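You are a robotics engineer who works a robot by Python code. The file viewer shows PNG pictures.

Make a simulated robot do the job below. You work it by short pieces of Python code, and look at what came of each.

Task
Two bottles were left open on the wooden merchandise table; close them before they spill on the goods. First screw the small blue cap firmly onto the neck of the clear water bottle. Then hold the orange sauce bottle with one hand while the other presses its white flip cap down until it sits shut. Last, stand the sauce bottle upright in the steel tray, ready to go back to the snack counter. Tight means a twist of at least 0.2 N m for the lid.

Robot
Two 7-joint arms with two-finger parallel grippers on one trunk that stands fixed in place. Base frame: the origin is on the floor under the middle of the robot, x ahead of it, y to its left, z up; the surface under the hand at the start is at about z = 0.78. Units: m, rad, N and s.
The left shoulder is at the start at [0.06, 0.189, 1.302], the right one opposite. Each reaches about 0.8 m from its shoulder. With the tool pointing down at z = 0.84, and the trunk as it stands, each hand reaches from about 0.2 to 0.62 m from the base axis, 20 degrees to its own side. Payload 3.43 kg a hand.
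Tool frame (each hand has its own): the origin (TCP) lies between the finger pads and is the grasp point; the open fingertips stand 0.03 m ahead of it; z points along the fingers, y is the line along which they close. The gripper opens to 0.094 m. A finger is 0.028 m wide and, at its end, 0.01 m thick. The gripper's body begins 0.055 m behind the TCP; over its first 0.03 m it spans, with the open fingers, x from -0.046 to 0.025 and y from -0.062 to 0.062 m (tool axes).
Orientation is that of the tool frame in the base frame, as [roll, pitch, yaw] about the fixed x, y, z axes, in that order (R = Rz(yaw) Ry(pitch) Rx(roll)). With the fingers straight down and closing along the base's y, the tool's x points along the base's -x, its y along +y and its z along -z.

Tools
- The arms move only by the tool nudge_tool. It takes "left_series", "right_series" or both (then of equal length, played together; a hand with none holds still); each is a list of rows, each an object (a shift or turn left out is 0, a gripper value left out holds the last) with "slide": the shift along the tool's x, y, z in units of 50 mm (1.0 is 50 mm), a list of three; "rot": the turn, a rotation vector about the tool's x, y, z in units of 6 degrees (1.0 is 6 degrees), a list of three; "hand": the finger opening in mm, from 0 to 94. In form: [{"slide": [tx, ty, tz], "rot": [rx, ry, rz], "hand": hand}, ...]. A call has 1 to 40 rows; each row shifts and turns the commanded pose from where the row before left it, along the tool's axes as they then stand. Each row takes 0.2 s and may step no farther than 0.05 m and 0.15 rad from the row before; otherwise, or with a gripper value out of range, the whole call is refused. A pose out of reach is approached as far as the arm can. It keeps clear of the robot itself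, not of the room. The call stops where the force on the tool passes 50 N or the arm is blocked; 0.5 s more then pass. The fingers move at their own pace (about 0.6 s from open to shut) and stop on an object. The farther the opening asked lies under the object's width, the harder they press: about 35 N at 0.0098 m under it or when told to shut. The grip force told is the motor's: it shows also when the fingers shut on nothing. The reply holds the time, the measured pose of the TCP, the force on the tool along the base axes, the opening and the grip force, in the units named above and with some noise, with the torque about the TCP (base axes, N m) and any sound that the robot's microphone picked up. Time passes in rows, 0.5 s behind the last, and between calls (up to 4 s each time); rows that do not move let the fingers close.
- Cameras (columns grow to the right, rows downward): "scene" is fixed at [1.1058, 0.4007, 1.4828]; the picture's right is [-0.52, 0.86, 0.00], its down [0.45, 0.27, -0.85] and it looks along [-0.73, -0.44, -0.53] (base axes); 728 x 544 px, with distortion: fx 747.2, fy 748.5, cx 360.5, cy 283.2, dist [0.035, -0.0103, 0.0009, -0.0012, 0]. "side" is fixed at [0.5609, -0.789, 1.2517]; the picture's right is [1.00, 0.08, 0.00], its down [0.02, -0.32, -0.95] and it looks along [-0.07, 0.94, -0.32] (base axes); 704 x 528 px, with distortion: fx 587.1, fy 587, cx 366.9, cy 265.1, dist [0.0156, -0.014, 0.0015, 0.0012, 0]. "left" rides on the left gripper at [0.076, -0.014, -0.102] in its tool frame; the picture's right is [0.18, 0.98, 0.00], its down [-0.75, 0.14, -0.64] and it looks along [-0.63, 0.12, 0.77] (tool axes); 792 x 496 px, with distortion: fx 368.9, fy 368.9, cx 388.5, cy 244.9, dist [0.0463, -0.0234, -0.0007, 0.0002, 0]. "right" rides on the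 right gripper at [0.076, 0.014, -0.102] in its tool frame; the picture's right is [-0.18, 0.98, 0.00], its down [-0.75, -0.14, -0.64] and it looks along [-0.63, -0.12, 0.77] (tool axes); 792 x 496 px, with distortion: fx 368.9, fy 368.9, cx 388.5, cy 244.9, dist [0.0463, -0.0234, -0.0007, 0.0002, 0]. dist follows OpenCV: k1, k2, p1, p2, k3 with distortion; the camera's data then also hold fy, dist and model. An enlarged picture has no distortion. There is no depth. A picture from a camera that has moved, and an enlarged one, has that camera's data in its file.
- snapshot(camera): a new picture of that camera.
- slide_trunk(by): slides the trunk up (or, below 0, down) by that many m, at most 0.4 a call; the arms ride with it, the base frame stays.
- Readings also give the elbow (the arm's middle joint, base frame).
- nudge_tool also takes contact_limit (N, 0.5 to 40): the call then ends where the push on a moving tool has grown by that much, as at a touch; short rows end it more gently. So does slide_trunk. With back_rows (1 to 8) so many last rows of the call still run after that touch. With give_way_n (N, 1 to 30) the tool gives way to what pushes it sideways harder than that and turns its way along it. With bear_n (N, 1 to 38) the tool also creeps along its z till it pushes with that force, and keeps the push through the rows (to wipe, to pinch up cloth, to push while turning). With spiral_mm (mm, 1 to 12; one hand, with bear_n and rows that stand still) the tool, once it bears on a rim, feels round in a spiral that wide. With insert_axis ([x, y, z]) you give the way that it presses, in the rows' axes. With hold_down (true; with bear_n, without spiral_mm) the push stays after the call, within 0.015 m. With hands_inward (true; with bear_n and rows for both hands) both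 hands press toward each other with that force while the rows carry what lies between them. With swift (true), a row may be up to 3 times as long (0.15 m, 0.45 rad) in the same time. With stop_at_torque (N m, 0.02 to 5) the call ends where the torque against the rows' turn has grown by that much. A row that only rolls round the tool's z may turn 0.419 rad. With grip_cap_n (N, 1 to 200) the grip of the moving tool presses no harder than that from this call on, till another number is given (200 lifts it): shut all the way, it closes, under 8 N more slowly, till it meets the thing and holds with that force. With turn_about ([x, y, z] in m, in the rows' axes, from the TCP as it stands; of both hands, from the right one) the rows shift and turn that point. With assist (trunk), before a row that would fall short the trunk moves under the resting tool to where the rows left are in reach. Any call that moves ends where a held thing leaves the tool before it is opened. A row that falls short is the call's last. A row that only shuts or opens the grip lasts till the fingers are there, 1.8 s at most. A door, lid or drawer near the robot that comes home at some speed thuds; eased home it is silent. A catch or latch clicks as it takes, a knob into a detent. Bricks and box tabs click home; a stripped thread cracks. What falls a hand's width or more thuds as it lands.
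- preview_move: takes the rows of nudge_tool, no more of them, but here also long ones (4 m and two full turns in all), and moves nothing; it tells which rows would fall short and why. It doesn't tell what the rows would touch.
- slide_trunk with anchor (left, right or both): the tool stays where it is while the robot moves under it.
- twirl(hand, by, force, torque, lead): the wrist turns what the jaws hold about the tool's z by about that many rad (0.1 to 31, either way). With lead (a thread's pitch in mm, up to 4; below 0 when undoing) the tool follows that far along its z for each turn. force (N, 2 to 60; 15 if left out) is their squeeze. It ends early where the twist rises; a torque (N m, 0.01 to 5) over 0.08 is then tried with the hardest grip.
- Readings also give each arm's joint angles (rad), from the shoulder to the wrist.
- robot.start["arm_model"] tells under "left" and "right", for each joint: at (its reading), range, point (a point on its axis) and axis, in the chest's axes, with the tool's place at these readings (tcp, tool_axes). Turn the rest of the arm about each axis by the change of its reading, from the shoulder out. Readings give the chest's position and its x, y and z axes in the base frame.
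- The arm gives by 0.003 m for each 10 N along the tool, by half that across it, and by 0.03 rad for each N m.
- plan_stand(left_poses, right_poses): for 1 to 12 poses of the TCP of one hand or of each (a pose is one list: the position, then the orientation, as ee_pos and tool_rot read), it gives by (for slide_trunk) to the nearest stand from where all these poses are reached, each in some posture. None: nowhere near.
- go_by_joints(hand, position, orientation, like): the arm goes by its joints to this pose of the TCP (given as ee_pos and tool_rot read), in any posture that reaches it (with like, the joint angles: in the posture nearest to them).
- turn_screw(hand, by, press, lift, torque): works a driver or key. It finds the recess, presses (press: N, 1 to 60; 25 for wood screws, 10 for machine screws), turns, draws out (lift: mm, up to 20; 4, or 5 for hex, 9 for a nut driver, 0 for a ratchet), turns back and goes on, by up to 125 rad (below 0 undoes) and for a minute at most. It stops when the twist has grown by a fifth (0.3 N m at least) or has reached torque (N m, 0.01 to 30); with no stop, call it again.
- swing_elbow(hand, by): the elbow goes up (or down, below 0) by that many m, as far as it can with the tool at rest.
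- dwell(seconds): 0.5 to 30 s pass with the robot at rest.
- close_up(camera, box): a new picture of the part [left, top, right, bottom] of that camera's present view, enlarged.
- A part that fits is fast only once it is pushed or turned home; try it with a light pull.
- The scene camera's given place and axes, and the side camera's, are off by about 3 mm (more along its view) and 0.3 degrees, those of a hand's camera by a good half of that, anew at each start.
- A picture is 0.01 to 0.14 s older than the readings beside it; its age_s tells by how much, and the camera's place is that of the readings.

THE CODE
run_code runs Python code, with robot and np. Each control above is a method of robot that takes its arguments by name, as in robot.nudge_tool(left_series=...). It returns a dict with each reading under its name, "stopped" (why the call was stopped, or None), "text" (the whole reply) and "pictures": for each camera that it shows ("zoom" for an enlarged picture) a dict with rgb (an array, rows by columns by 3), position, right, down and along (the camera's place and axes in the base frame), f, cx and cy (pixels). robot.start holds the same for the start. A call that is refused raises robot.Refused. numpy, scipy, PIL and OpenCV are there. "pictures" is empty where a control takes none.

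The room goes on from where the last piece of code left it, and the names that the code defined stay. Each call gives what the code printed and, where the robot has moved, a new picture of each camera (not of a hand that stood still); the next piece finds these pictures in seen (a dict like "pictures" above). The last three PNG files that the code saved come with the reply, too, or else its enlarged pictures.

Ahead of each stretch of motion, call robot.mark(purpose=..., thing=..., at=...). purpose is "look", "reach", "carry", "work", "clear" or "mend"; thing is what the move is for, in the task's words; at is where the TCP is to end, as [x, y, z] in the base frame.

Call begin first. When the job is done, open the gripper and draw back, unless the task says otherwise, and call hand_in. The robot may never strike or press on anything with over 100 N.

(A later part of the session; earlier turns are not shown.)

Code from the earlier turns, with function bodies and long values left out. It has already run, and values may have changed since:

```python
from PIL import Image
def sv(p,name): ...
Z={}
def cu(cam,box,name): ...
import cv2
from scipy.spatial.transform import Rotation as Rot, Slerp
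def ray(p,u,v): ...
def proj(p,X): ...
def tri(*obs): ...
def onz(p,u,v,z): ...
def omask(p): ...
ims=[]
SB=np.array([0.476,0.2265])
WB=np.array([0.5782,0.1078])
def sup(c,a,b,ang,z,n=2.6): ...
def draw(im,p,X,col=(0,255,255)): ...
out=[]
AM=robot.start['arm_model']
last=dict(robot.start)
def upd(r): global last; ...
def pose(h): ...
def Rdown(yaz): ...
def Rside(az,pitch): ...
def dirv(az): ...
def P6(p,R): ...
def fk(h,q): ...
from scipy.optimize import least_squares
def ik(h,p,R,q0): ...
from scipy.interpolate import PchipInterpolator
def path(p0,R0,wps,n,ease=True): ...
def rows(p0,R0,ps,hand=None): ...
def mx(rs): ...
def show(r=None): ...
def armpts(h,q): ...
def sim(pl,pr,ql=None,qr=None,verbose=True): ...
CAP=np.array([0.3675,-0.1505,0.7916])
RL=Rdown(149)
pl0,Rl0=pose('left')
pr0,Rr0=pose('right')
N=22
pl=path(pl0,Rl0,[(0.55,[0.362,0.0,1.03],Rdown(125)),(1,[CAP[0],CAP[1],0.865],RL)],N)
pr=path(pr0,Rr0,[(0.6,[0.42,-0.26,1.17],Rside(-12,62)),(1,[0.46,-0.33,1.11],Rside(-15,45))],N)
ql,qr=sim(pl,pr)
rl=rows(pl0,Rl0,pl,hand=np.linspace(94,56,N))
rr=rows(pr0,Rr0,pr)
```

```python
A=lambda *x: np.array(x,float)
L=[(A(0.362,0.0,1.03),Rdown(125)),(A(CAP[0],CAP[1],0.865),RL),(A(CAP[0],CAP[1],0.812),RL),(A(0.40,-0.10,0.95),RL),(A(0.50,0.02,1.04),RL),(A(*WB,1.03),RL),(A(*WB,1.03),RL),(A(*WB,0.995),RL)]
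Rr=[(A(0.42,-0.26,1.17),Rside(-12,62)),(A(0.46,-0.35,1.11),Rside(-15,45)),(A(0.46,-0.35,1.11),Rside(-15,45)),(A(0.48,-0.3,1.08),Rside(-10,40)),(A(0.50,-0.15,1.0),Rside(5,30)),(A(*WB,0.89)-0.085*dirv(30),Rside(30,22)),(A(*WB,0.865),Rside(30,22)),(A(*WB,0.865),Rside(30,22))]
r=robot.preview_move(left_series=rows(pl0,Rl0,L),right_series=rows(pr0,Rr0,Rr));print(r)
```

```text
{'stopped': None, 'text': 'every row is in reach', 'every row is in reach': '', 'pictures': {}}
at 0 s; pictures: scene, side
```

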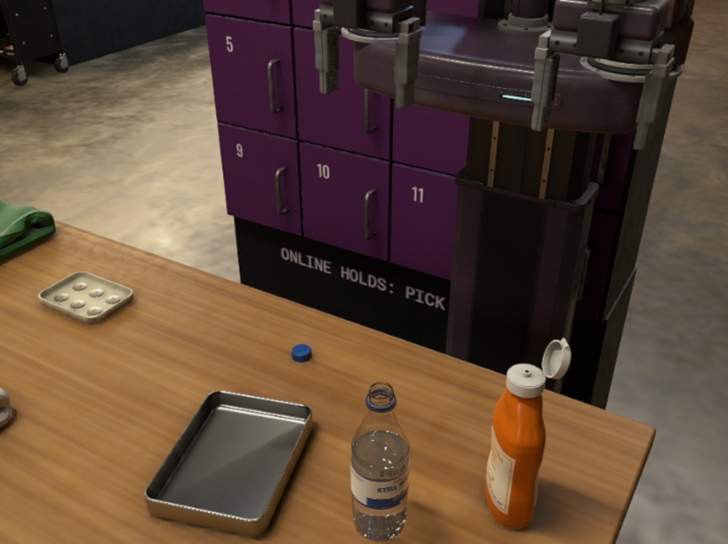

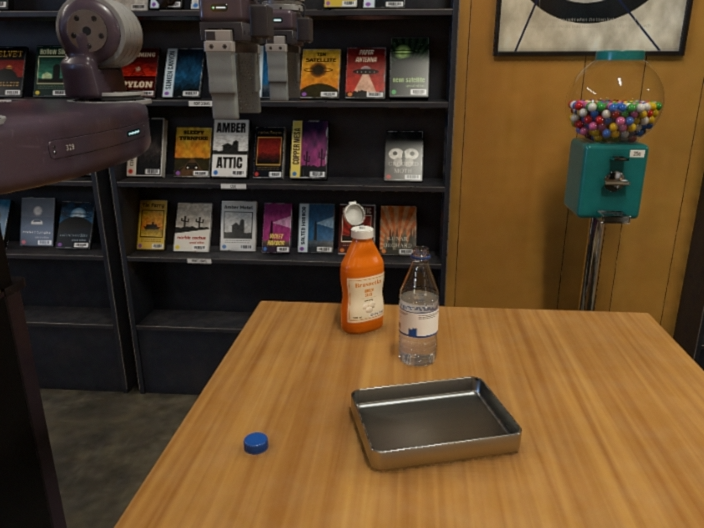

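```python
CAP=A(0.367,-0.1508,0.791)
robot.mark(purpose='reach',thing='small blue cap',at=[CAP[0],CAP[1],0.812])
show(robot.slide_trunk(by=-0.1))
pl0,Rl0=pose('left');pr0,Rr0=pose('right')
N=18
pl=path(pl0,Rl0,[(0.55,[0.368,-0.005,0.99],Rdown(125)),(1,[CAP[0],CAP[1],0.85],RL)],N)
pr=path(pr0,Rr0,[(0.6,[0.425,-0.275,1.09],Rside(-14,62)),(1,[0.46,-0.355,1.06],Rside(-18,45))],N)
ql,qr=sim(pl,pr)
rl=rows(pl0,Rl0,pl,hand=[None]*8+[56]*10);rr=rows(pr0,Rr0,pr);print(mx(rl),mx(rr))
t=robot.preview_move(left_series=rl,right_series=rr)['text'];print(t)
if t=='every row is in reach':
    show(robot.nudge_tool(left_series=rl,right_series=rr))
```

```text
clock: 1.8
left_ee_pos: [0.3508, 0.2182, 1.1285]
left_tool_rot: [-3.141, -0.001, 3.141]
left_contact_force: [0.5, -0.6, 0.5]
left_ft_torque: [-0.01, -0.03, 0.0]
left_gripper_width: 0.0941
left_finger_force: 0.0
left_joint angles: [0.106, 0.037, 0.216, 2.124, 0.0, 0.764, -0.105]
left_elbow: [0.1401, 0.1978, 1.5042]
right_ee_pos: [0.3462, -0.05, 1.1228]
right_tool_rot: [3.141, -0.001, -3.14]
right_contact_force: [0.7, -0.3, 0.0]
right_ft_torque: [-0.01, 0.0, -0.01]
right_gripper_width: 0.0941
right_finger_force: 0.1
right_joint angles: [-0.452, -0.01, 0.454, 1.885, 0.0, 0.812, 0.452]
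right_elbow: [0.1456, -0.149, 1.4882]
trunk travel left (down, up): [-0.774, 0.216]
chest position: [0.0016, 0.0005, 1.2013]
chest axes: [[1.0, 0.0, -0.0006], [0.0, 1.0, -0.0003], [0.0006, 0.0003, 1.0]]
dist [0.27 0.26 0.26 0.25 0.24 0.24 0.23 0.22 0.2  0.19 0.18 0.18 0.17 0.17 0.16 0.16 0.16 0.16] 
err 0.0018 
ql [-0.84  1.07  0.28  1.31  0.    0.48  1.87] qr [ 0.43  0.15  0.64  1.99 -0.2  -0.43  0.1 ]
(np.float64(0.0344), np.float64(0.083)) (np.float64(0.0277), np.float64(0.068))
every row is in reach
clock: 6.5
left_ee_pos: [0.3658, -0.1497, 0.8496]
left_tool_rot: [-3.139, 0.003, -2.109]
left_contact_force: [0.4, -0.3, 0.5]
left_ft_torque: [0.02, -0.02, 0.02]
left_gripper_width: 0.056
left_finger_force: 0.2
left_joint angles: [-0.838, 1.045, 0.309, 1.316, -0.009, 0.468, 1.878]
left_elbow: [0.2608, -0.0356, 1.2844]
right_ee_pos: [0.4593, -0.3554, 1.059]
right_tool_rot: [3.138, 0.783, 2.824]
right_contact_force: [-0.8, 0.3, -0.3]
right_ft_torque: [-0.02, -0.01, 0.02]
right_gripper_width: 0.0941
right_finger_force: 0.1
right_joint angles: [0.436, 0.157, 0.616, 2.012, -0.208, -0.433, 0.105]
right_elbow: [0.2038, -0.2562, 1.4484]
left joints allow a turn about the tool's z of: [4.887, -1.047]
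right joints allow a turn about the tool's z of: [2.793, -3.142]
trunk travel left (down, up): [-0.774, 0.216]
chest position: [0.0012, -0.0025, 1.2009]
chest axes: [[1.0, 0.0, -0.0013], [0.0, 1.0, 0.0014], [0.0013, -0.0014, 1.0]]
at 7 s; pictures: scene, right, left, side
```

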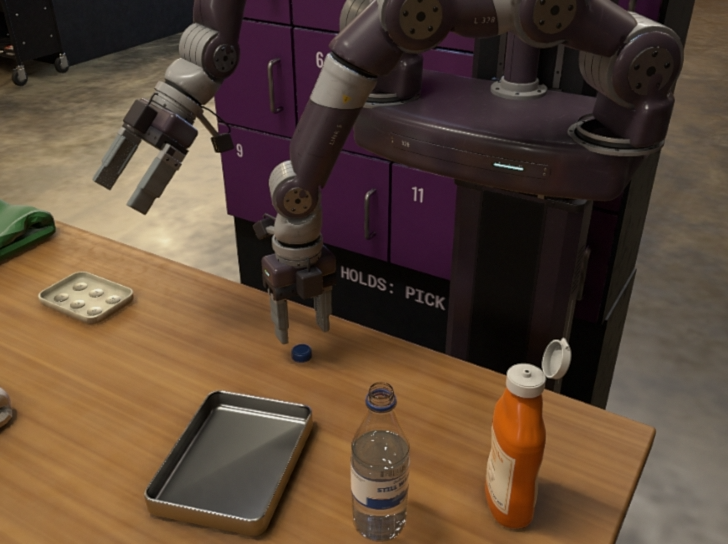

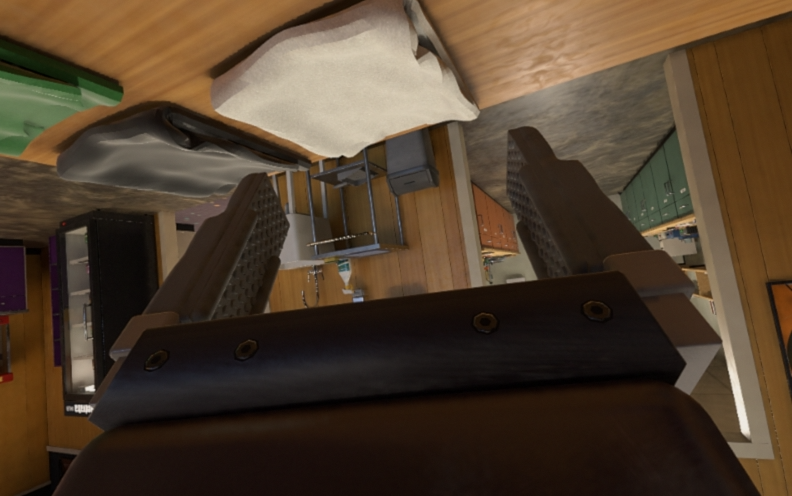

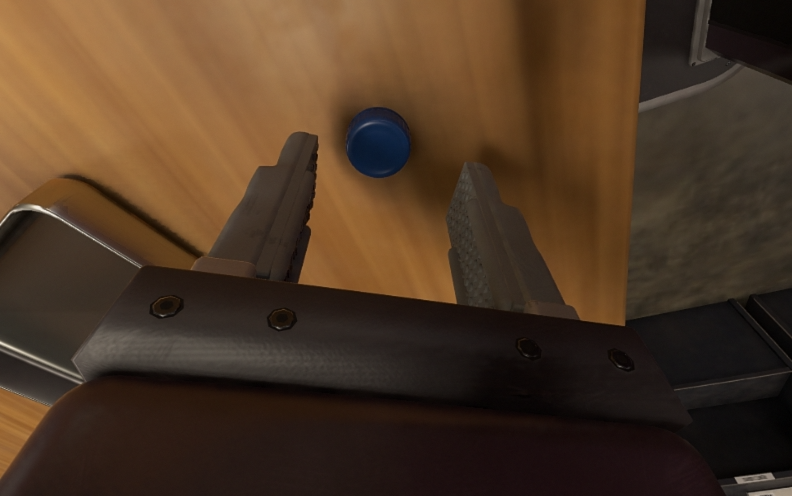

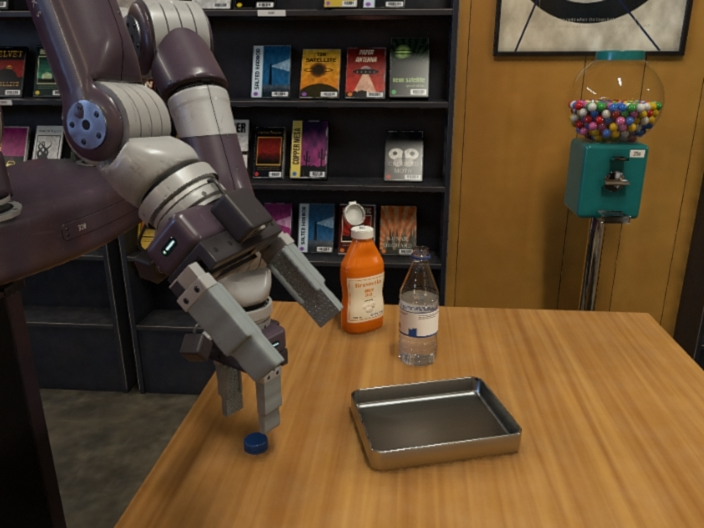

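```python
cu('scene',[252,300,352,375],'sc_c2')
cu('side',[200,385,300,460],'sd_c2')
cu('left',[270,80,510,230],'l_c2')
pl0,Rl0=pose('left')
def tips(p,R,w,z=0.03):
    return [p+R.apply([[x,s*(w/2+t),z] for x,t in ((-.014,0),(.014,0),(.014,.01),(-.014,.01),(-.014,0))]) for s in (1,-1)]
for n in ('sc_c2','sd_c2','l_c2'):
    p=Z[n];im=p['rgb'].copy()
    for X in tips(pl0,Rl0,0.056): draw(im,p,X)
    draw(im,p,sup(CAP,0.0152,0.0152,0,0.791,2),(255,0,0));draw(im,p,sup(CAP,0.0158,0.0158,0,0.779,2),(255,255,0))
    Image.fromarray(im).save(n+'.png')
```

```text
sc_c2 {'position': array([1.1058, 0.4007, 1.4828]), 'right': array([-0.5166,  0.8562,  0.    ]), 'down': array([ 0.4533,  0.2735, -0.8484]), 'along': array([-0.7264, -0.4383, -0.5294]), 'f': 5417.3, 'cx': 787.6, 'cy': -121.4, 'age_s': 0.037, 'rgb': (543, 728, 3)}
sd_c2 {'position': array([ 0.5609, -0.789 ,  1.2517]), 'right': array([0.9971, 0.0757, 0.    ]), 'down': array([ 0.0245, -0.3226, -0.9462]), 'along': array([-0.0716,  0.9435, -0.3236]), 'f': 4124.3, 'cx': 1172.5, 'cy': -840.6, 'age_s': 0.043, 'rgb': (525, 704, 3)}
l_c2 {'position': array([ 0.3371, -0.2224,  0.9528]), 'right': array([-0.9382,  0.3459, -0.0021]), 'down': array([0.2628, 0.7168, 0.6459]), 'along': array([ 0.2249,  0.6055, -0.7635]), 'f': 1223.2, 'cx': 391.1, 'cy': 544.3, 'age_s': 0.051, 'rgb': (498, 792, 3)}
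at 7 s; pictures: sc_c2.png, sd_c2.png, l_c2.png
```

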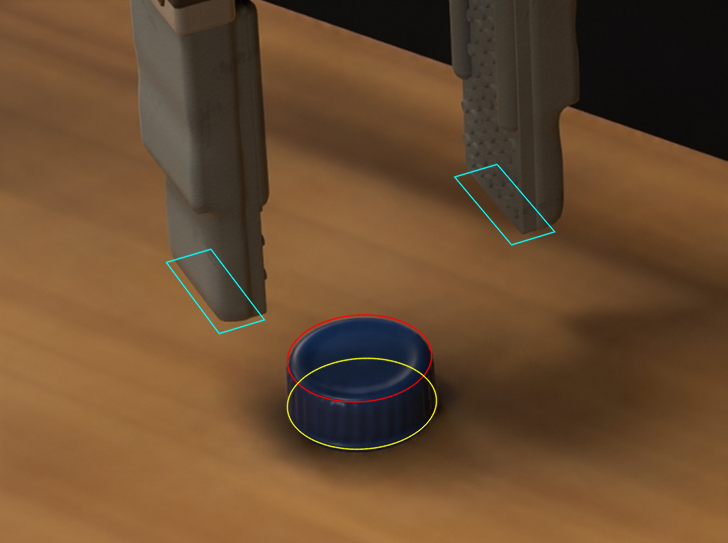

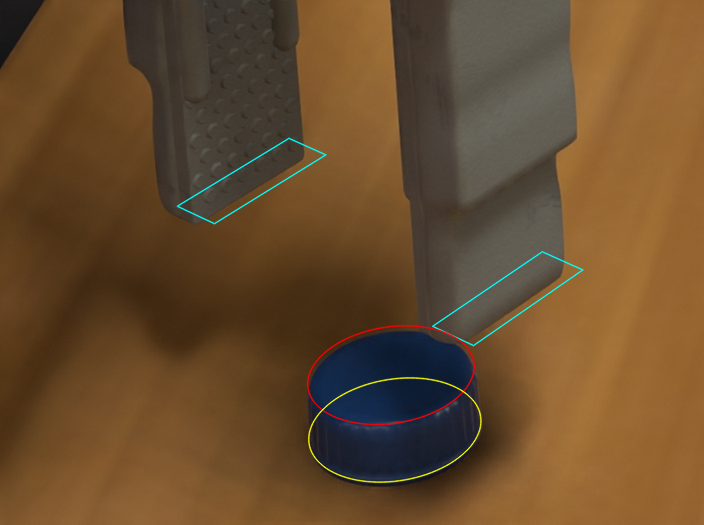

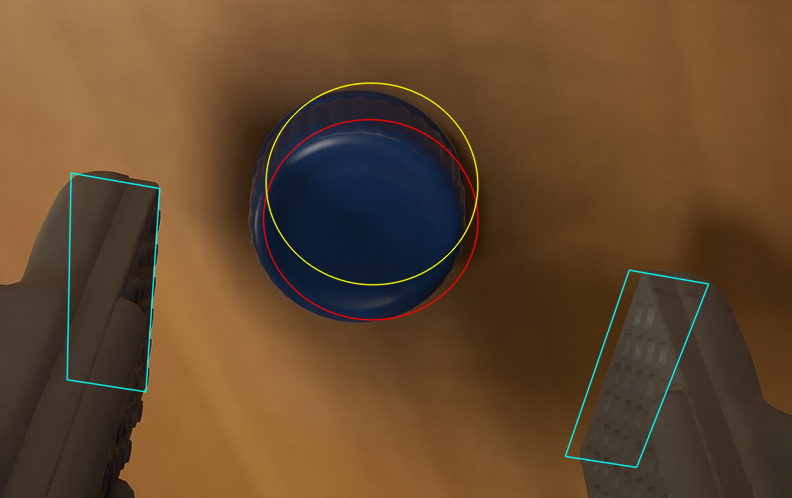

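```python
def toolcam(p,h):
    s=1 if h=='left' else -1
    q=dict(p);q['position']=A(0.076,-0.014*s,-0.102);q['right']=A(0.1835*s,0.983,0);q['down']=A(-0.7545,0.1409*s,-0.641);q['along']=A(-0.6301,0.1177*s,0.7675);return q
c=onz(toolcam(Z['l_c2'],'left'),357,226,0.059);print(c,Rl0.apply(c))
im=Z['l_c2']['rgb'].copy()
for X in tips(np.zeros(3),Rot.identity(),0.056): draw(im,toolcam(Z['l_c2'],'left'),X)
Image.fromarray(im).save('l_c2.png')
tg=pl0+A(0.0033,-0.0010,-0.039)
pl=path(pl0,Rl0,[(1,tg,Rl0)],6)
rl=rows(pl0,Rl0,pl,hand=[50,46,44,44,44,44])+[{'hand':0}]
show(robot.nudge_tool(left_series=rl,grip_cap_n=20))
cu('scene',[252,300,352,375],'sc_c3');cu('side',[200,385,300,460],'sd_c3')
```

```text
[ 0.0004 -0.0048  0.059 ] [ 0.0041 -0.0027 -0.059 ]
clock: 9.4
left_ee_pos: [0.37, -0.1501, 0.8115]
left_tool_rot: [3.139, 0.003, -2.109]
left_contact_force: [0.2, 0.7, 0.5]
left_ft_torque: [0.05, 0.01, -0.01]
left_gripper_width: 0.0309
left_finger_force: 17.4
left_joint angles: [-0.831, 1.171, 0.3, 1.213, -0.005, 0.457, 1.869]
left_elbow: [0.2685, -0.0391, 1.2431]
right_ee_pos: [0.4594, -0.3555, 1.0589]
right_tool_rot: [3.138, 0.783, 2.824]
right_contact_force: [0.6, -0.4, 0.2]
right_ft_torque: [0.02, 0.01, 0.0]
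right_gripper_width: 0.0941
right_finger_force: 0.0
right_joint angles: [0.436, 0.157, 0.616, 2.012, -0.208, -0.433, 0.105]
right_elbow: [0.2039, -0.2572, 1.4483]
left joints allow a turn about the tool's z of: [4.887, -1.047]
trunk travel left (down, up): [-0.775, 0.215]
chest position: [0.0013, -0.0026, 1.2009]
chest axes: [[1.0, 0.0, -0.0014], [0.0, 1.0, 0.0015], [0.0014, -0.0015, 1.0]]
sc_c3 {'position': array([1.1058, 0.4007, 1.4828]), 'right': array([-0.5166,  0.8562,  0.    ]), 'down': array([ 0.4533,  0.2735, -0.8484]), 'along': array([-0.7264, -0.4383, -0.5294]), 'f': 5417.3, 'cx': 787.6, 'cy': -121.4, 'age_s': 0.049, 'rgb': (543, 728, 3)}
sd_c3 {'position': array([ 0.5609, -0.789 ,  1.2517]), 'right': array([0.9971, 0.0757, 0.    ]), 'down': array([ 0.0245, -0.3226, -0.9462]), 'along': array([-0.0716,  0.9435, -0.3236]), 'f': 4124.3, 'cx': 1172.5, 'cy': -840.6, 'age_s': 0.022, 'rgb': (525, 704, 3)}
at 9 s; pictures: scene, left, side, l_c2.png, sc_c3.png, sd_c3.png
```

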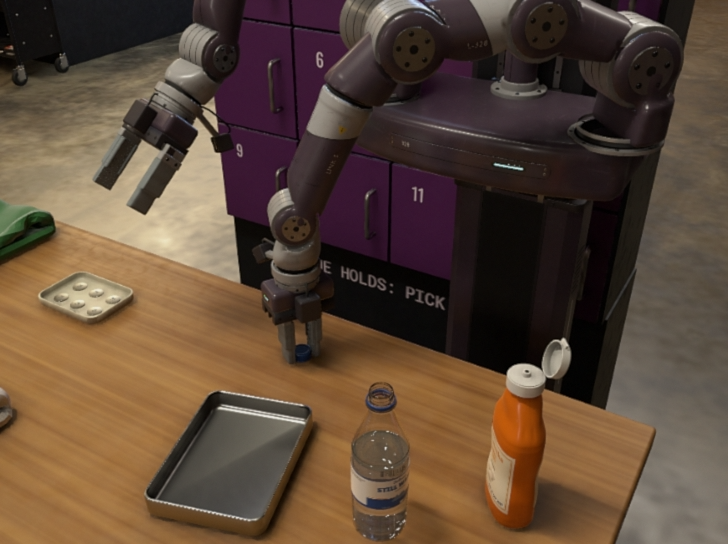

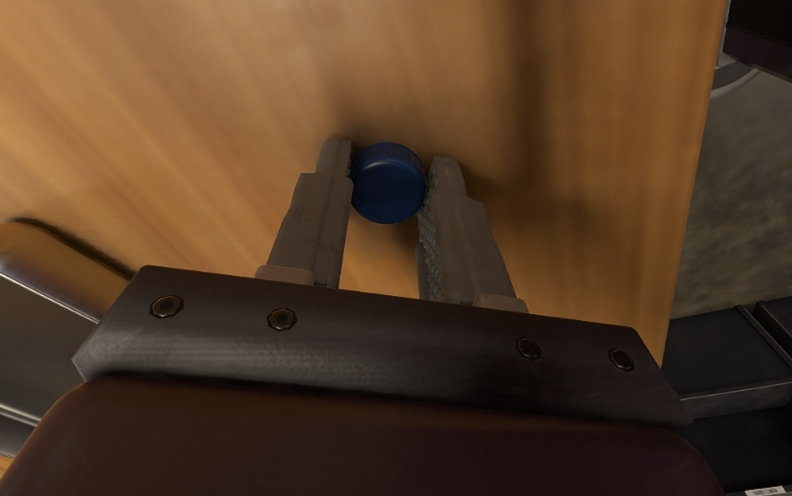

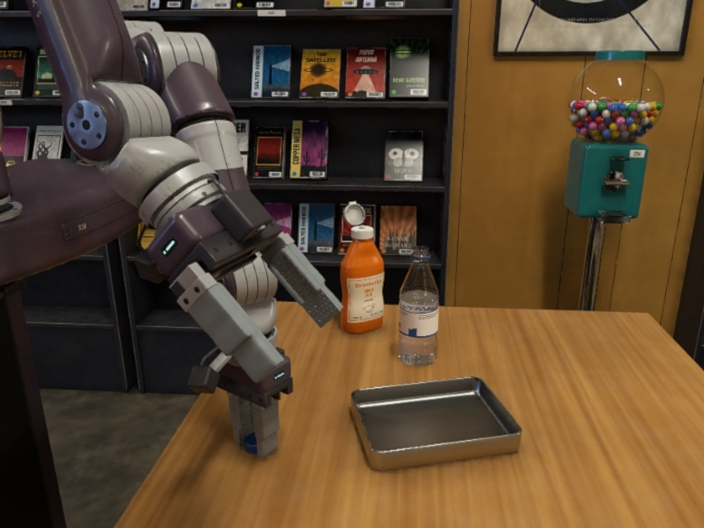

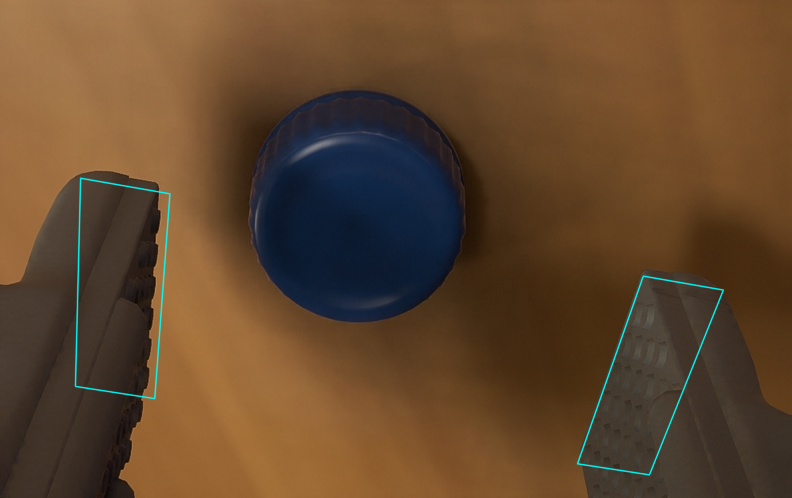

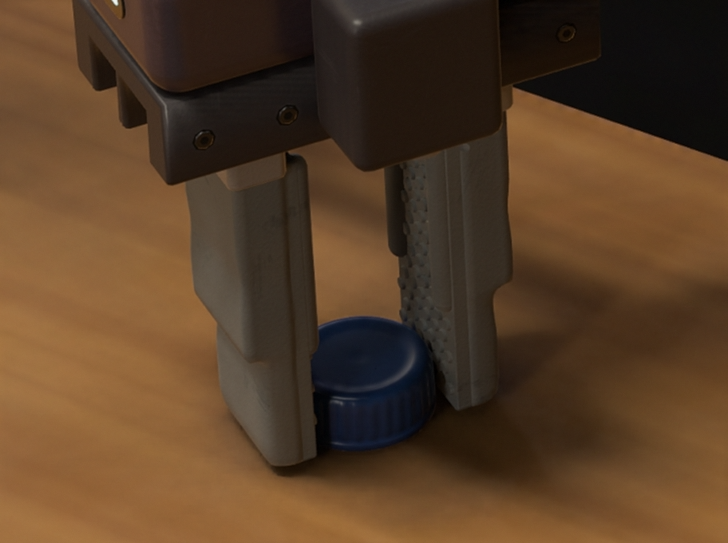

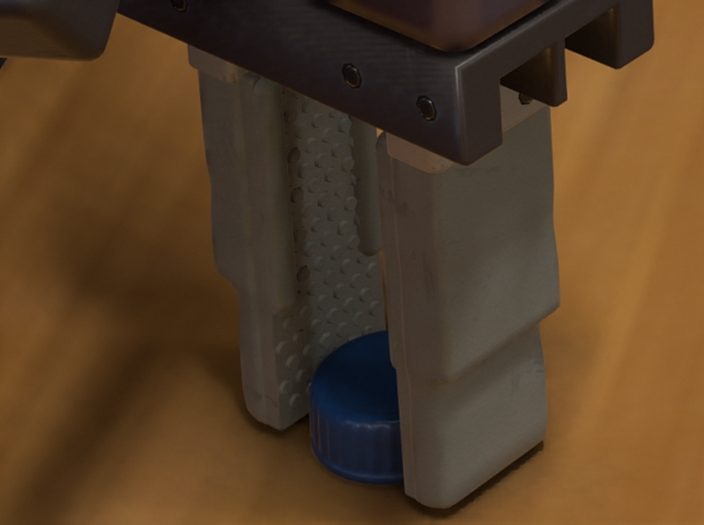

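```python
cu('left',[310,115,470,240],'l_c3')
WB=A(0.579,0.1078)
pl0,Rl0=pose('left');pr0,Rr0=pose('right')
N=22
RW=Rside(30,22)
pl=path(pl0,Rl0,[(0.12,pl0+A(0.006,0.008,0.05),RL),(0.38,[0.44,-0.055,0.97],RL),(0.68,[0.54,0.062,1.035],RL),(1,[*WB,1.022],RL)],N)
pr=path(pr0,Rr0,[(0.25,[0.47,-0.31,1.04],Rside(-13,41)),(0.55,[0.49,-0.17,0.98],Rside(5,31)),(0.82,[0.485,-0.01,0.915],Rside(23,24)),(1,A(*WB,0.885)-0.085*dirv(30),RW)],N)
ql,qr=sim(pl,pr)
print('tip dist',[round(min(np.linalg.norm(X[:,:2]-WB,axis=1).min() for X in tips(p,R,0.094)),3) for p,R in pr[-8:]])
rl=rows(pl0,Rl0,pl);rr=rows(pr0,Rr0,pr);print(mx(rl),mx(rr))
t=robot.preview_move(left_series=rl,right_series=rr)['text'];print(t)
if t=='every row is in reach':
    robot.mark(purpose='carry',thing='small blue cap',at=[*map(float,WB),1.022])
    show(robot.nudge_tool(left_series=rl,right_series=rr))
```

```text
l_c3 {'position': array([ 0.3434, -0.2221,  0.9133]), 'right': array([-0.9385,  0.3453,  0.0009]), 'down': array([0.2646, 0.7175, 0.6445]), 'along': array([ 0.2219,  0.605 , -0.7647]), 'f': 1478.9, 'cx': 389.9, 'cy': 517.5, 'age_s': 0.03, 'rgb': (498, 792, 3)}
dist [0.18 0.17 0.16 0.14 0.13 0.12 0.12 0.13 0.13 0.13 0.15 0.17 0.18 0.17 0.15 0.15 0.14 0.14 0.14 0.14 0.13 0.13] 
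err 0.0063 
ql [-0.15  1.08 -0.21  1.32  0.    0.96  1.18] qr [-0.52  0.93  0.84  1.32  0.   -1.14 -0.  ]
tip dist [np.float64(0.128), np.float64(0.108), np.float64(0.097), np.float64(0.088), np.float64(0.08), np.float64(0.075), np.float64(0.072), np.float64(0.07)]
(np.float64(0.0397), np.float64(0.002)) (np.float64(0.0397), np.float64(0.075))
every row is in reach
clock: 14.9
left_ee_pos: [0.579, 0.1087, 1.0219]
left_tool_rot: [-3.138, -0.002, -2.11]
left_contact_force: [-0.2, 1.1, -0.3]
left_ft_torque: [0.02, 0.0, 0.05]
left_gripper_width: 0.0309
left_finger_force: 17.3
left_joint angles: [-0.154, 0.911, 0.113, 1.148, 0.003, 0.965, 1.182]
left_elbow: [0.3339, 0.1439, 1.3535]
right_ee_pos: [0.5064, 0.0654, 0.8859]
right_tool_rot: [-3.122, 1.18, -2.604]
right_contact_force: [0.0, 0.5, -0.1]
right_ft_torque: [0.0, 0.01, 0.03]
right_gripper_width: 0.0941
right_finger_force: 0.0
right_joint angles: [-0.518, 0.911, 0.866, 1.316, 0.0, -1.136, -0.009]
right_elbow: [0.296, -0.0507, 1.2337]
left joints allow a turn about the tool's z of: [4.189, -1.745]
right joints allow a turn about the tool's z of: [2.967, -2.967]
trunk travel left (down, up): [-0.775, 0.215]
chest position: [0.0024, -0.0, 1.202]
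chest axes: [[1.0, 0.0, -0.0023], [0.0, 1.0, -0.0004], [0.0023, 0.0004, 1.0]]
at 15 s; pictures: scene, right, left, side, l_c3.png
```

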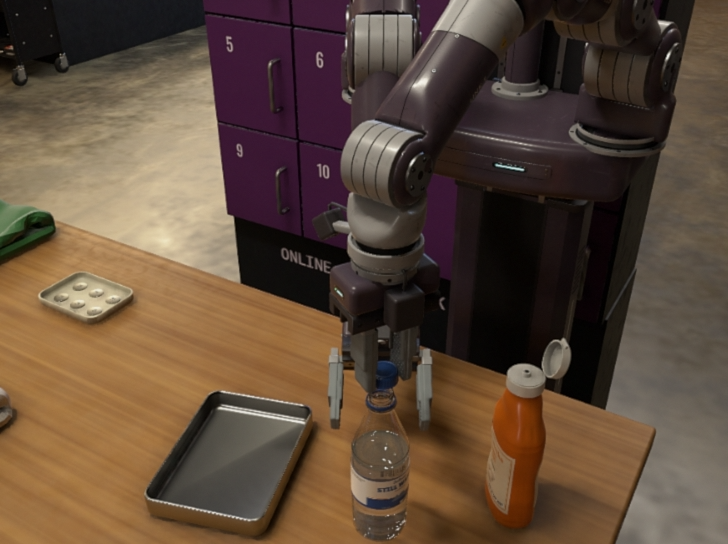

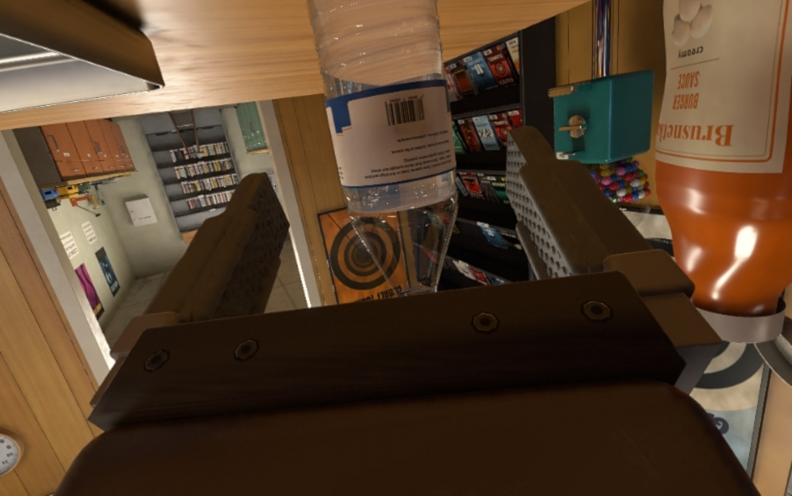

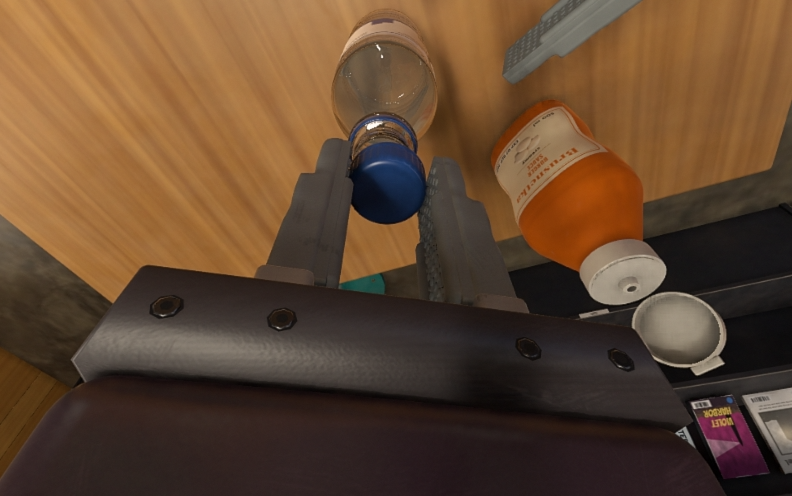

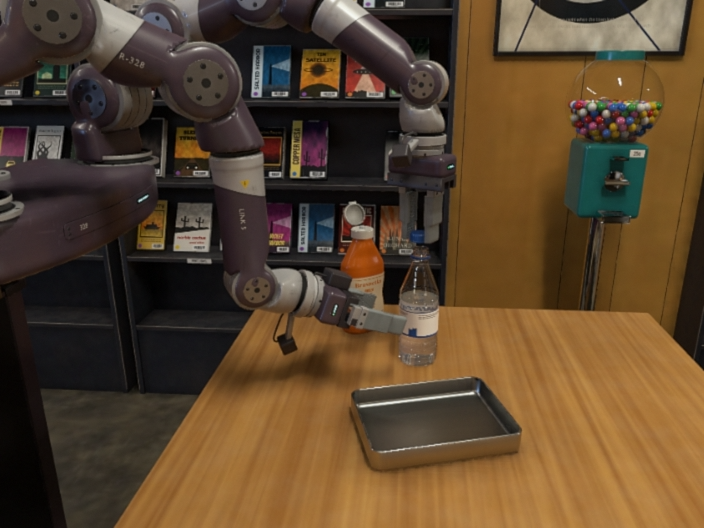

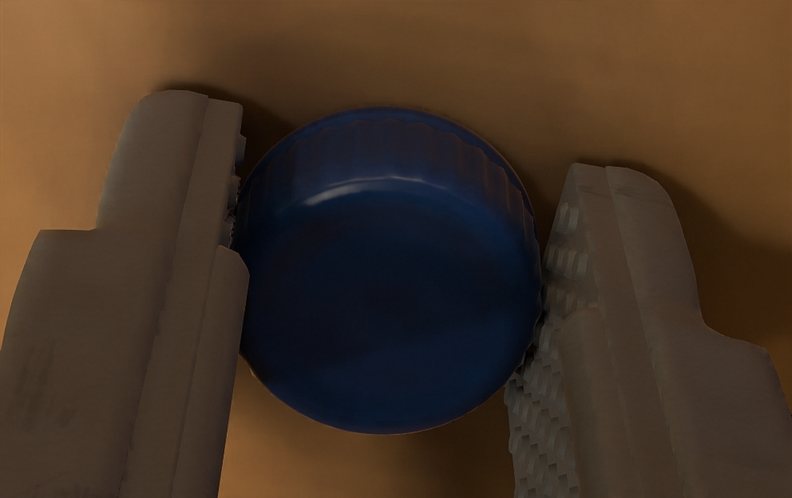

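```python
pr0,Rr0=pose('right')
p=seen['right']
n=np.array([-np.sin(np.radians(30)),np.cos(np.radians(30)),0])
o,d1=ray(p,333,145);o,d2=ray(p,450,125)
a1,a2=np.arctan2(d1[1],d1[0]),np.arctan2(d2[1],d2[0]);am=(a1+a2)/2;dist=np.linalg.norm(WB-o[:2])
c=o[:2]+dist*A(np.cos(am),np.sin(am));print('bottle by right cam',c,'radius',dist*np.sin(abs(a2-a1)/2),'lateral',(c-pr0[:2])@n[:2],(WB-pr0[:2])@n[:2])
cu('left',[540,220,760,390],'l_s2')
tg=A(*WB,0.865)-0.002*dirv(30)
robot.mark(purpose='reach',thing='clear water bottle',at=list(map(float,tg)))
rr=rows(pr0,Rr0,path(pr0,Rr0,[(1,tg,RW)],7))+[{'hand':0}]
show(robot.nudge_tool(right_series=rr,grip_cap_n=15))
cu('scene',[335,355,425,422],'sc_n2');cu('side',[382,215,462,275],'sd_n2');cu('left',[310,95,470,230],'l_n2')
```

```text
bottle by right cam [0.5792 0.1073] radius 0.031446157229214546 lateral -0.00014066861270802127 0.0004194771204602154
l_s2 {'position': array([0.5515, 0.0362, 1.1232]), 'right': array([-0.9379,  0.347 , -0.0018]), 'down': array([0.2655, 0.7213, 0.6397]), 'along': array([ 0.2233,  0.5995, -0.7685]), 'f': 1092.7, 'cx': -363.8, 'cy': 73.1, 'age_s': 0.054, 'rgb': (498, 792, 3)}
clock: 18.4
left_ee_pos: [0.579, 0.1088, 1.022]
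left_tool_rot: [-3.138, -0.002, -2.11]
left_contact_force: [0.0, -0.4, -0.2]
left_ft_torque: [0.01, 0.03, 0.01]
left_gripper_width: 0.0309
left_finger_force: 17.5
left_joint angles: [-0.154, 0.909, 0.113, 1.148, 0.003, 0.965, 1.182]
left_elbow: [0.3339, 0.1439, 1.3535]
right_ee_pos: [0.5762, 0.1056, 0.8651]
right_tool_rot: [3.129, 1.19, -2.625]
right_contact_force: [1.1, -0.7, 0.7]
right_ft_torque: [0.08, 0.02, -0.01]
right_gripper_width: 0.0661
right_finger_force: 13.9
right_joint angles: [-0.517, 1.161, 0.663, 1.023, -0.016, -0.897, 0.009]
right_elbow: [0.3135, -0.0477, 1.1898]
right joints allow a turn about the tool's z of: [2.967, -2.967]
trunk travel left (down, up): [-0.775, 0.215]
chest position: [0.0026, 0.0001, 1.202]
chest axes: [[1.0, 0.0, -0.0025], [0.0, 1.0, -0.0005], [0.0025, 0.0005, 1.0]]
sc_n2 {'position': array([1.1058, 0.4007, 1.4828]), 'right': array([-0.5166,  0.8562,  0.    ]), 'down': array([ 0.4533,  0.2735, -0.8484]), 'along': array([-0.7264, -0.4383, -0.5294]), 'f': 6049.0, 'cx': 206.0, 'cy': -578.6, 'age_s': 0.054, 'rgb': (543, 728, 3)}
sd_n2 {'position': array([ 0.5609, -0.789 ,  1.2517]), 'right': array([0.9971, 0.0757, 0.    ]), 'down': array([ 0.0245, -0.3226, -0.9462]), 'along': array([-0.0716,  0.9435, -0.3236]), 'f': 5132.5, 'cx': -129.5, 'cy': 438.0, 'age_s': 0.027, 'rgb': (525, 704, 3)}
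l_n2 {'position': array([0.5516, 0.0363, 1.1233]), 'right': array([-0.9379,  0.3469, -0.0019]), 'down': array([0.2655, 0.7214, 0.6396]), 'along': array([ 0.2232,  0.5994, -0.7687]), 'f': 1372.7, 'cx': 390.3, 'cy': 553.3, 'age_s': 0.036, 'rgb': (498, 792, 3)}
at 18 s; pictures: scene, right, side, sc_n2.png, sd_n2.png, l_n2.png
```

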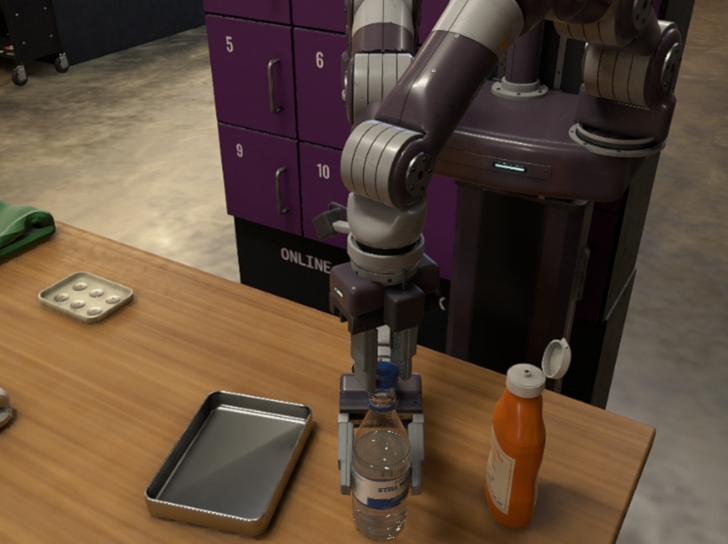

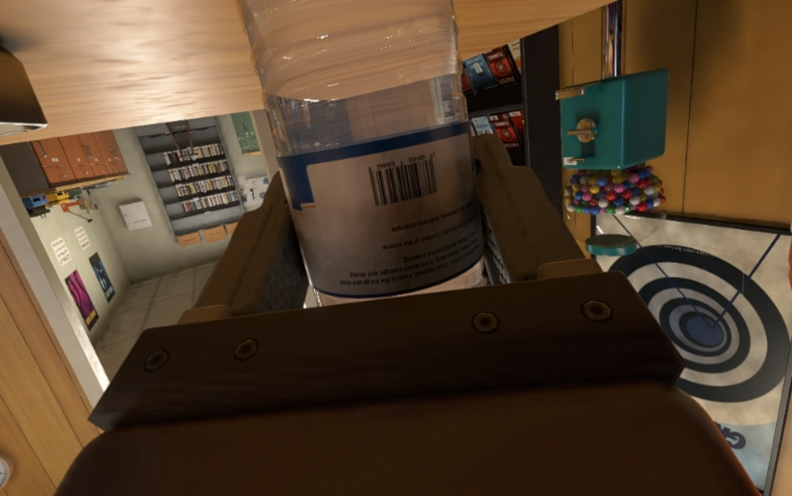

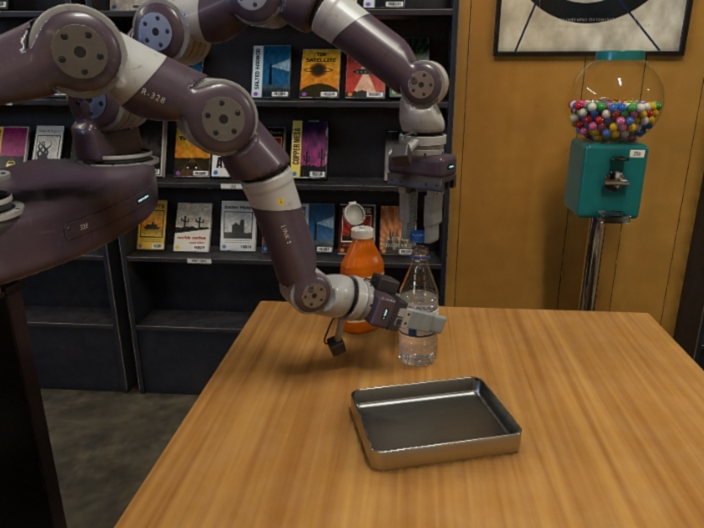

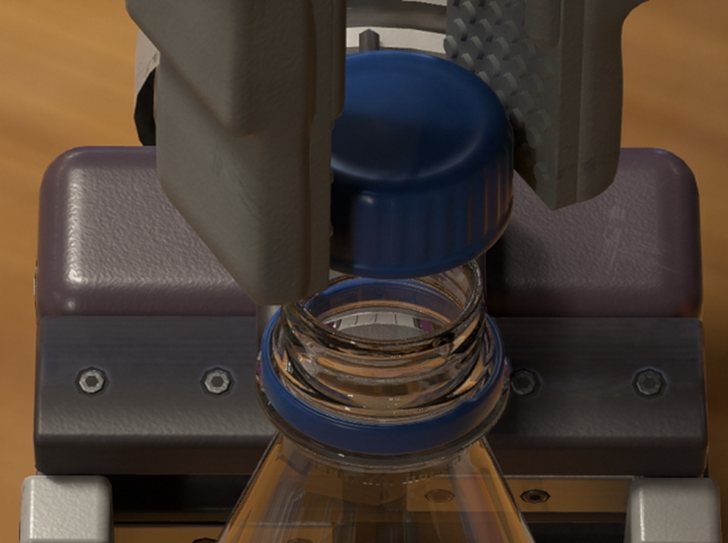

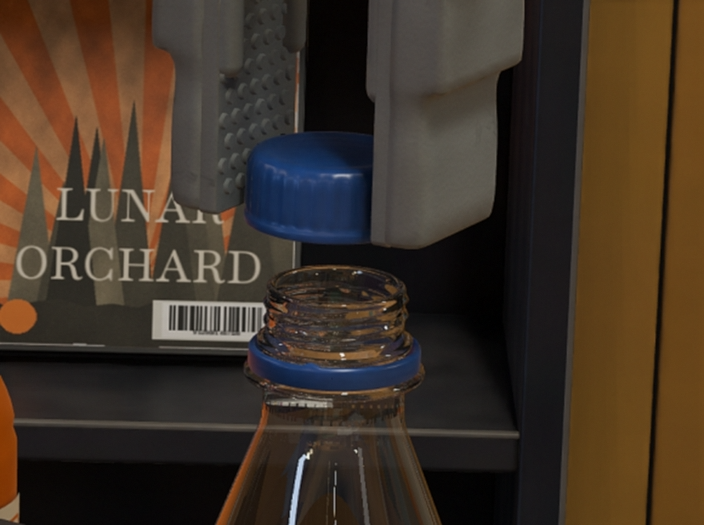

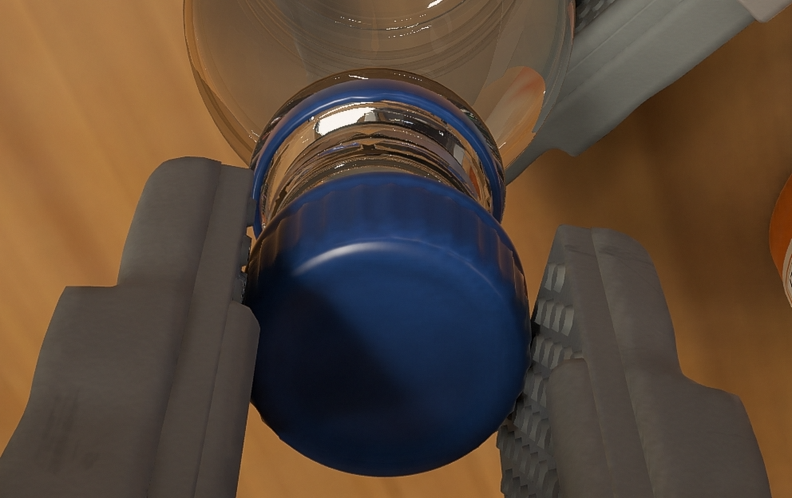

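```python
def fitcirc(obs,c0,r0,fixr=False):
    def f(x):
        res=[]
        for n,pts in obs.items():
            p=Z[n] if isinstance(n,str) else n
            t=np.linspace(0,2*np.pi,720);r=r0 if fixr else x[3]
            U=proj(p,np.stack([x[0]+r*np.cos(t),x[1]+r*np.sin(t),x[2]+0*t],1)).astype(np.float32)
            res+=[cv2.pointPolygonTest(U,(float(u),float(v)),True) for u,v in pts]
        return np.array(res)
    s=least_squares(f,np.r_[c0,r0],diff_step=None,x_scale=0.001,jac=lambda x:np.stack([(f(x+e*5e-5)-f(x-e*5e-5))/1e-4 for e in np.eye(4)],1))
    return s.x,np.abs(s.fun).max()
capo={'sc_n2':[(514,200),(500,238),(470,262),(430,274),(390,277),(350,273),(332,268)],'sd_n2':[(246,218),(255,231),(280,240),(320,244),(360,243)]}
ringo={'sc_n2':[(259,368),(275,412),(320,443),(380,453),(440,443),(487,410),(503,368)],'sd_n2':[(248,362),(265,379),(300,388),(335,390),(380,387),(410,377),(421,362)]}
cc=fitcirc(capo,[*WB,0.99],0.0158);rc=fitcirc(ringo,[*WB,0.96],0.0158);print(cc,rc,rc[0]-cc[0])
for n in ('sc_n2','sd_n2','l_n2'):
    p=Z[n];im=p['rgb'].copy()
    for x in (cc[0],rc[0]): draw(im,p,sup(x,x[3],x[3],0,x[2],2),(255,255,0))
    Image.fromarray(im).save(n+'.png')
```

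```text
(array([0.5758, 0.109 , 0.9877, 0.0151]), np.float64(2.5518510963177095)) (array([0.5778, 0.1086, 0.9607, 0.0159]), np.float64(1.7631060287645066)) [ 0.002  -0.0005 -0.027   0.0007]
at 18 s; pictures: sc_n2.png, sd_n2.png, l_n2.png
```

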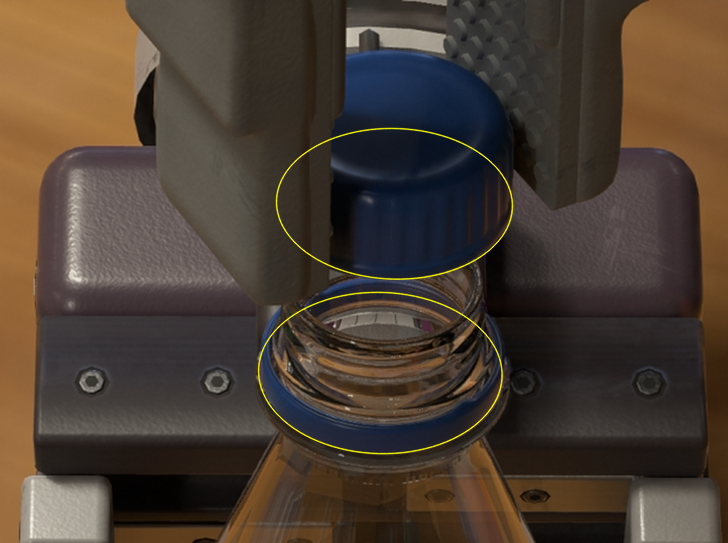

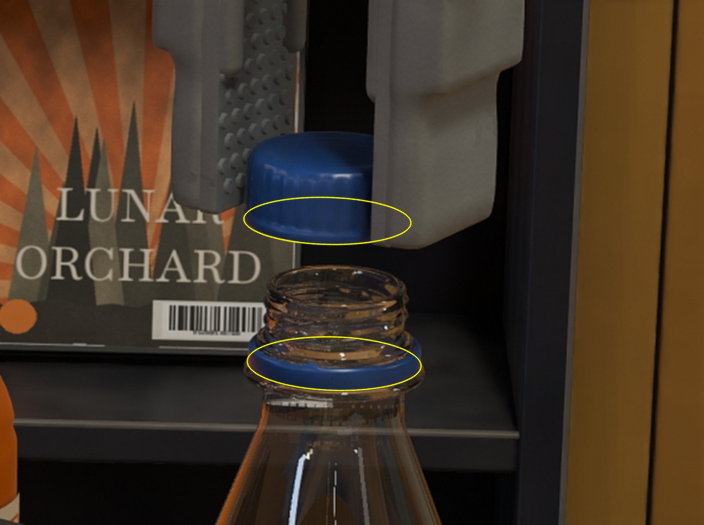

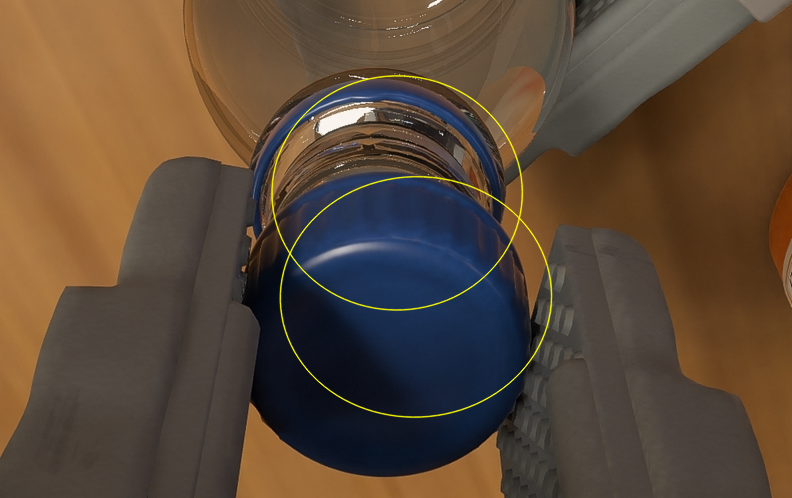

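```python
cc=fitcirc(capo,[*WB,0.99],0.0158,True);print(cc,rc[0]-cc[0])
pl0,Rl0=pose('left')
d=A(0.001,-0.0001,0)
ps=[(pl0+d+A(0,0,-z),Rl0) for z in (0.004,0.008,0.011,0.013,0.015,0.0165,0.018,0.0195,0.021,0.0225,0.024)]
robot.mark(purpose='carry',thing='small blue cap',at=list(map(float,pl0+d+A(0,0,-0.019))))
show(robot.nudge_tool(left_series=rows(pl0,Rl0,ps),contact_limit=4))
cu('scene',[335,355,425,422],'sc_n3');cu('side',[382,215,462,275],'sd_n3');cu('left',[310,95,470,230],'l_n3')
```

```text
(array([0.576 , 0.1085, 0.9883, 0.0158]), np.float64(4.564499739046163)) [ 0.0018  0.     -0.0276  0.0001]
clock: 20.2
left_ee_pos: [0.5786, 0.1083, 1.0082]
left_tool_rot: [-3.138, -0.002, -2.11]
left_contact_force: [0.6, -0.3, -0.4]
left_ft_torque: [0.01, 0.01, 0.0]
left_gripper_width: 0.0309
left_finger_force: 17.4
left_joint angles: [-0.154, 0.93, 0.122, 1.141, 0.003, 0.942, 1.183]
left_elbow: [0.3383, 0.1475, 1.3468]
right_ee_pos: [0.5763, 0.1054, 0.865]
right_tool_rot: [3.12, 1.189, -2.634]
right_contact_force: [-0.5, -0.6, 0.7]
right_ft_torque: [0.03, 0.05, -0.03]
right_gripper_width: 0.0661
right_finger_force: 14.1
right_joint angles: [-0.515, 1.162, 0.663, 1.023, -0.019, -0.895, 0.014]
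right_elbow: [0.3141, -0.0449, 1.1944]
left joints allow a turn about the tool's z of: [4.189, -1.745]
trunk travel left (down, up): [-0.775, 0.215]
chest position: [0.0025, -0.0, 1.202]
chest axes: [[1.0, 0.0, -0.0024], [0.0, 1.0, -0.0004], [0.0024, 0.0004, 1.0]]
stopped in row 6 (left hand): the force on the tool changed by as much as was asked; the commanded pose now lies on the row's line, as far along as the tool got
sc_n3 {'position': array([1.1058, 0.4007, 1.4828]), 'right': array([-0.5166,  0.8562,  0.    ]), 'down': array([ 0.4533,  0.2735, -0.8484]), 'along': array([-0.7264, -0.4383, -0.5294]), 'f': 6049.0, 'cx': 206.0, 'cy': -578.6, 'age_s': 0.055, 'rgb': (543, 728, 3)}
sd_n3 {'position': array([ 0.5609, -0.789 ,  1.2517]), 'right': array([0.9971, 0.0757, 0.    ]), 'down': array([ 0.0245, -0.3226, -0.9462]), 'along': array([-0.0716,  0.9435, -0.3236]), 'f': 5132.5, 'cx': -129.5, 'cy': 438.0, 'age_s': 0.028, 'rgb': (525, 704, 3)}
l_n3 {'position': array([0.5514, 0.0356, 1.1113]), 'right': array([-0.9373,  0.3486, -0.0021]), 'down': array([0.2666, 0.7203, 0.6404]), 'along': array([ 0.2248,  0.5996, -0.768 ]), 'f': 1372.7, 'cx': 390.3, 'cy': 553.3, 'age_s': 0.037, 'rgb': (498, 792, 3)}
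at 20 s; pictures: scene, left, side, sc_n3.png, sd_n3.png, l_n3.png
```

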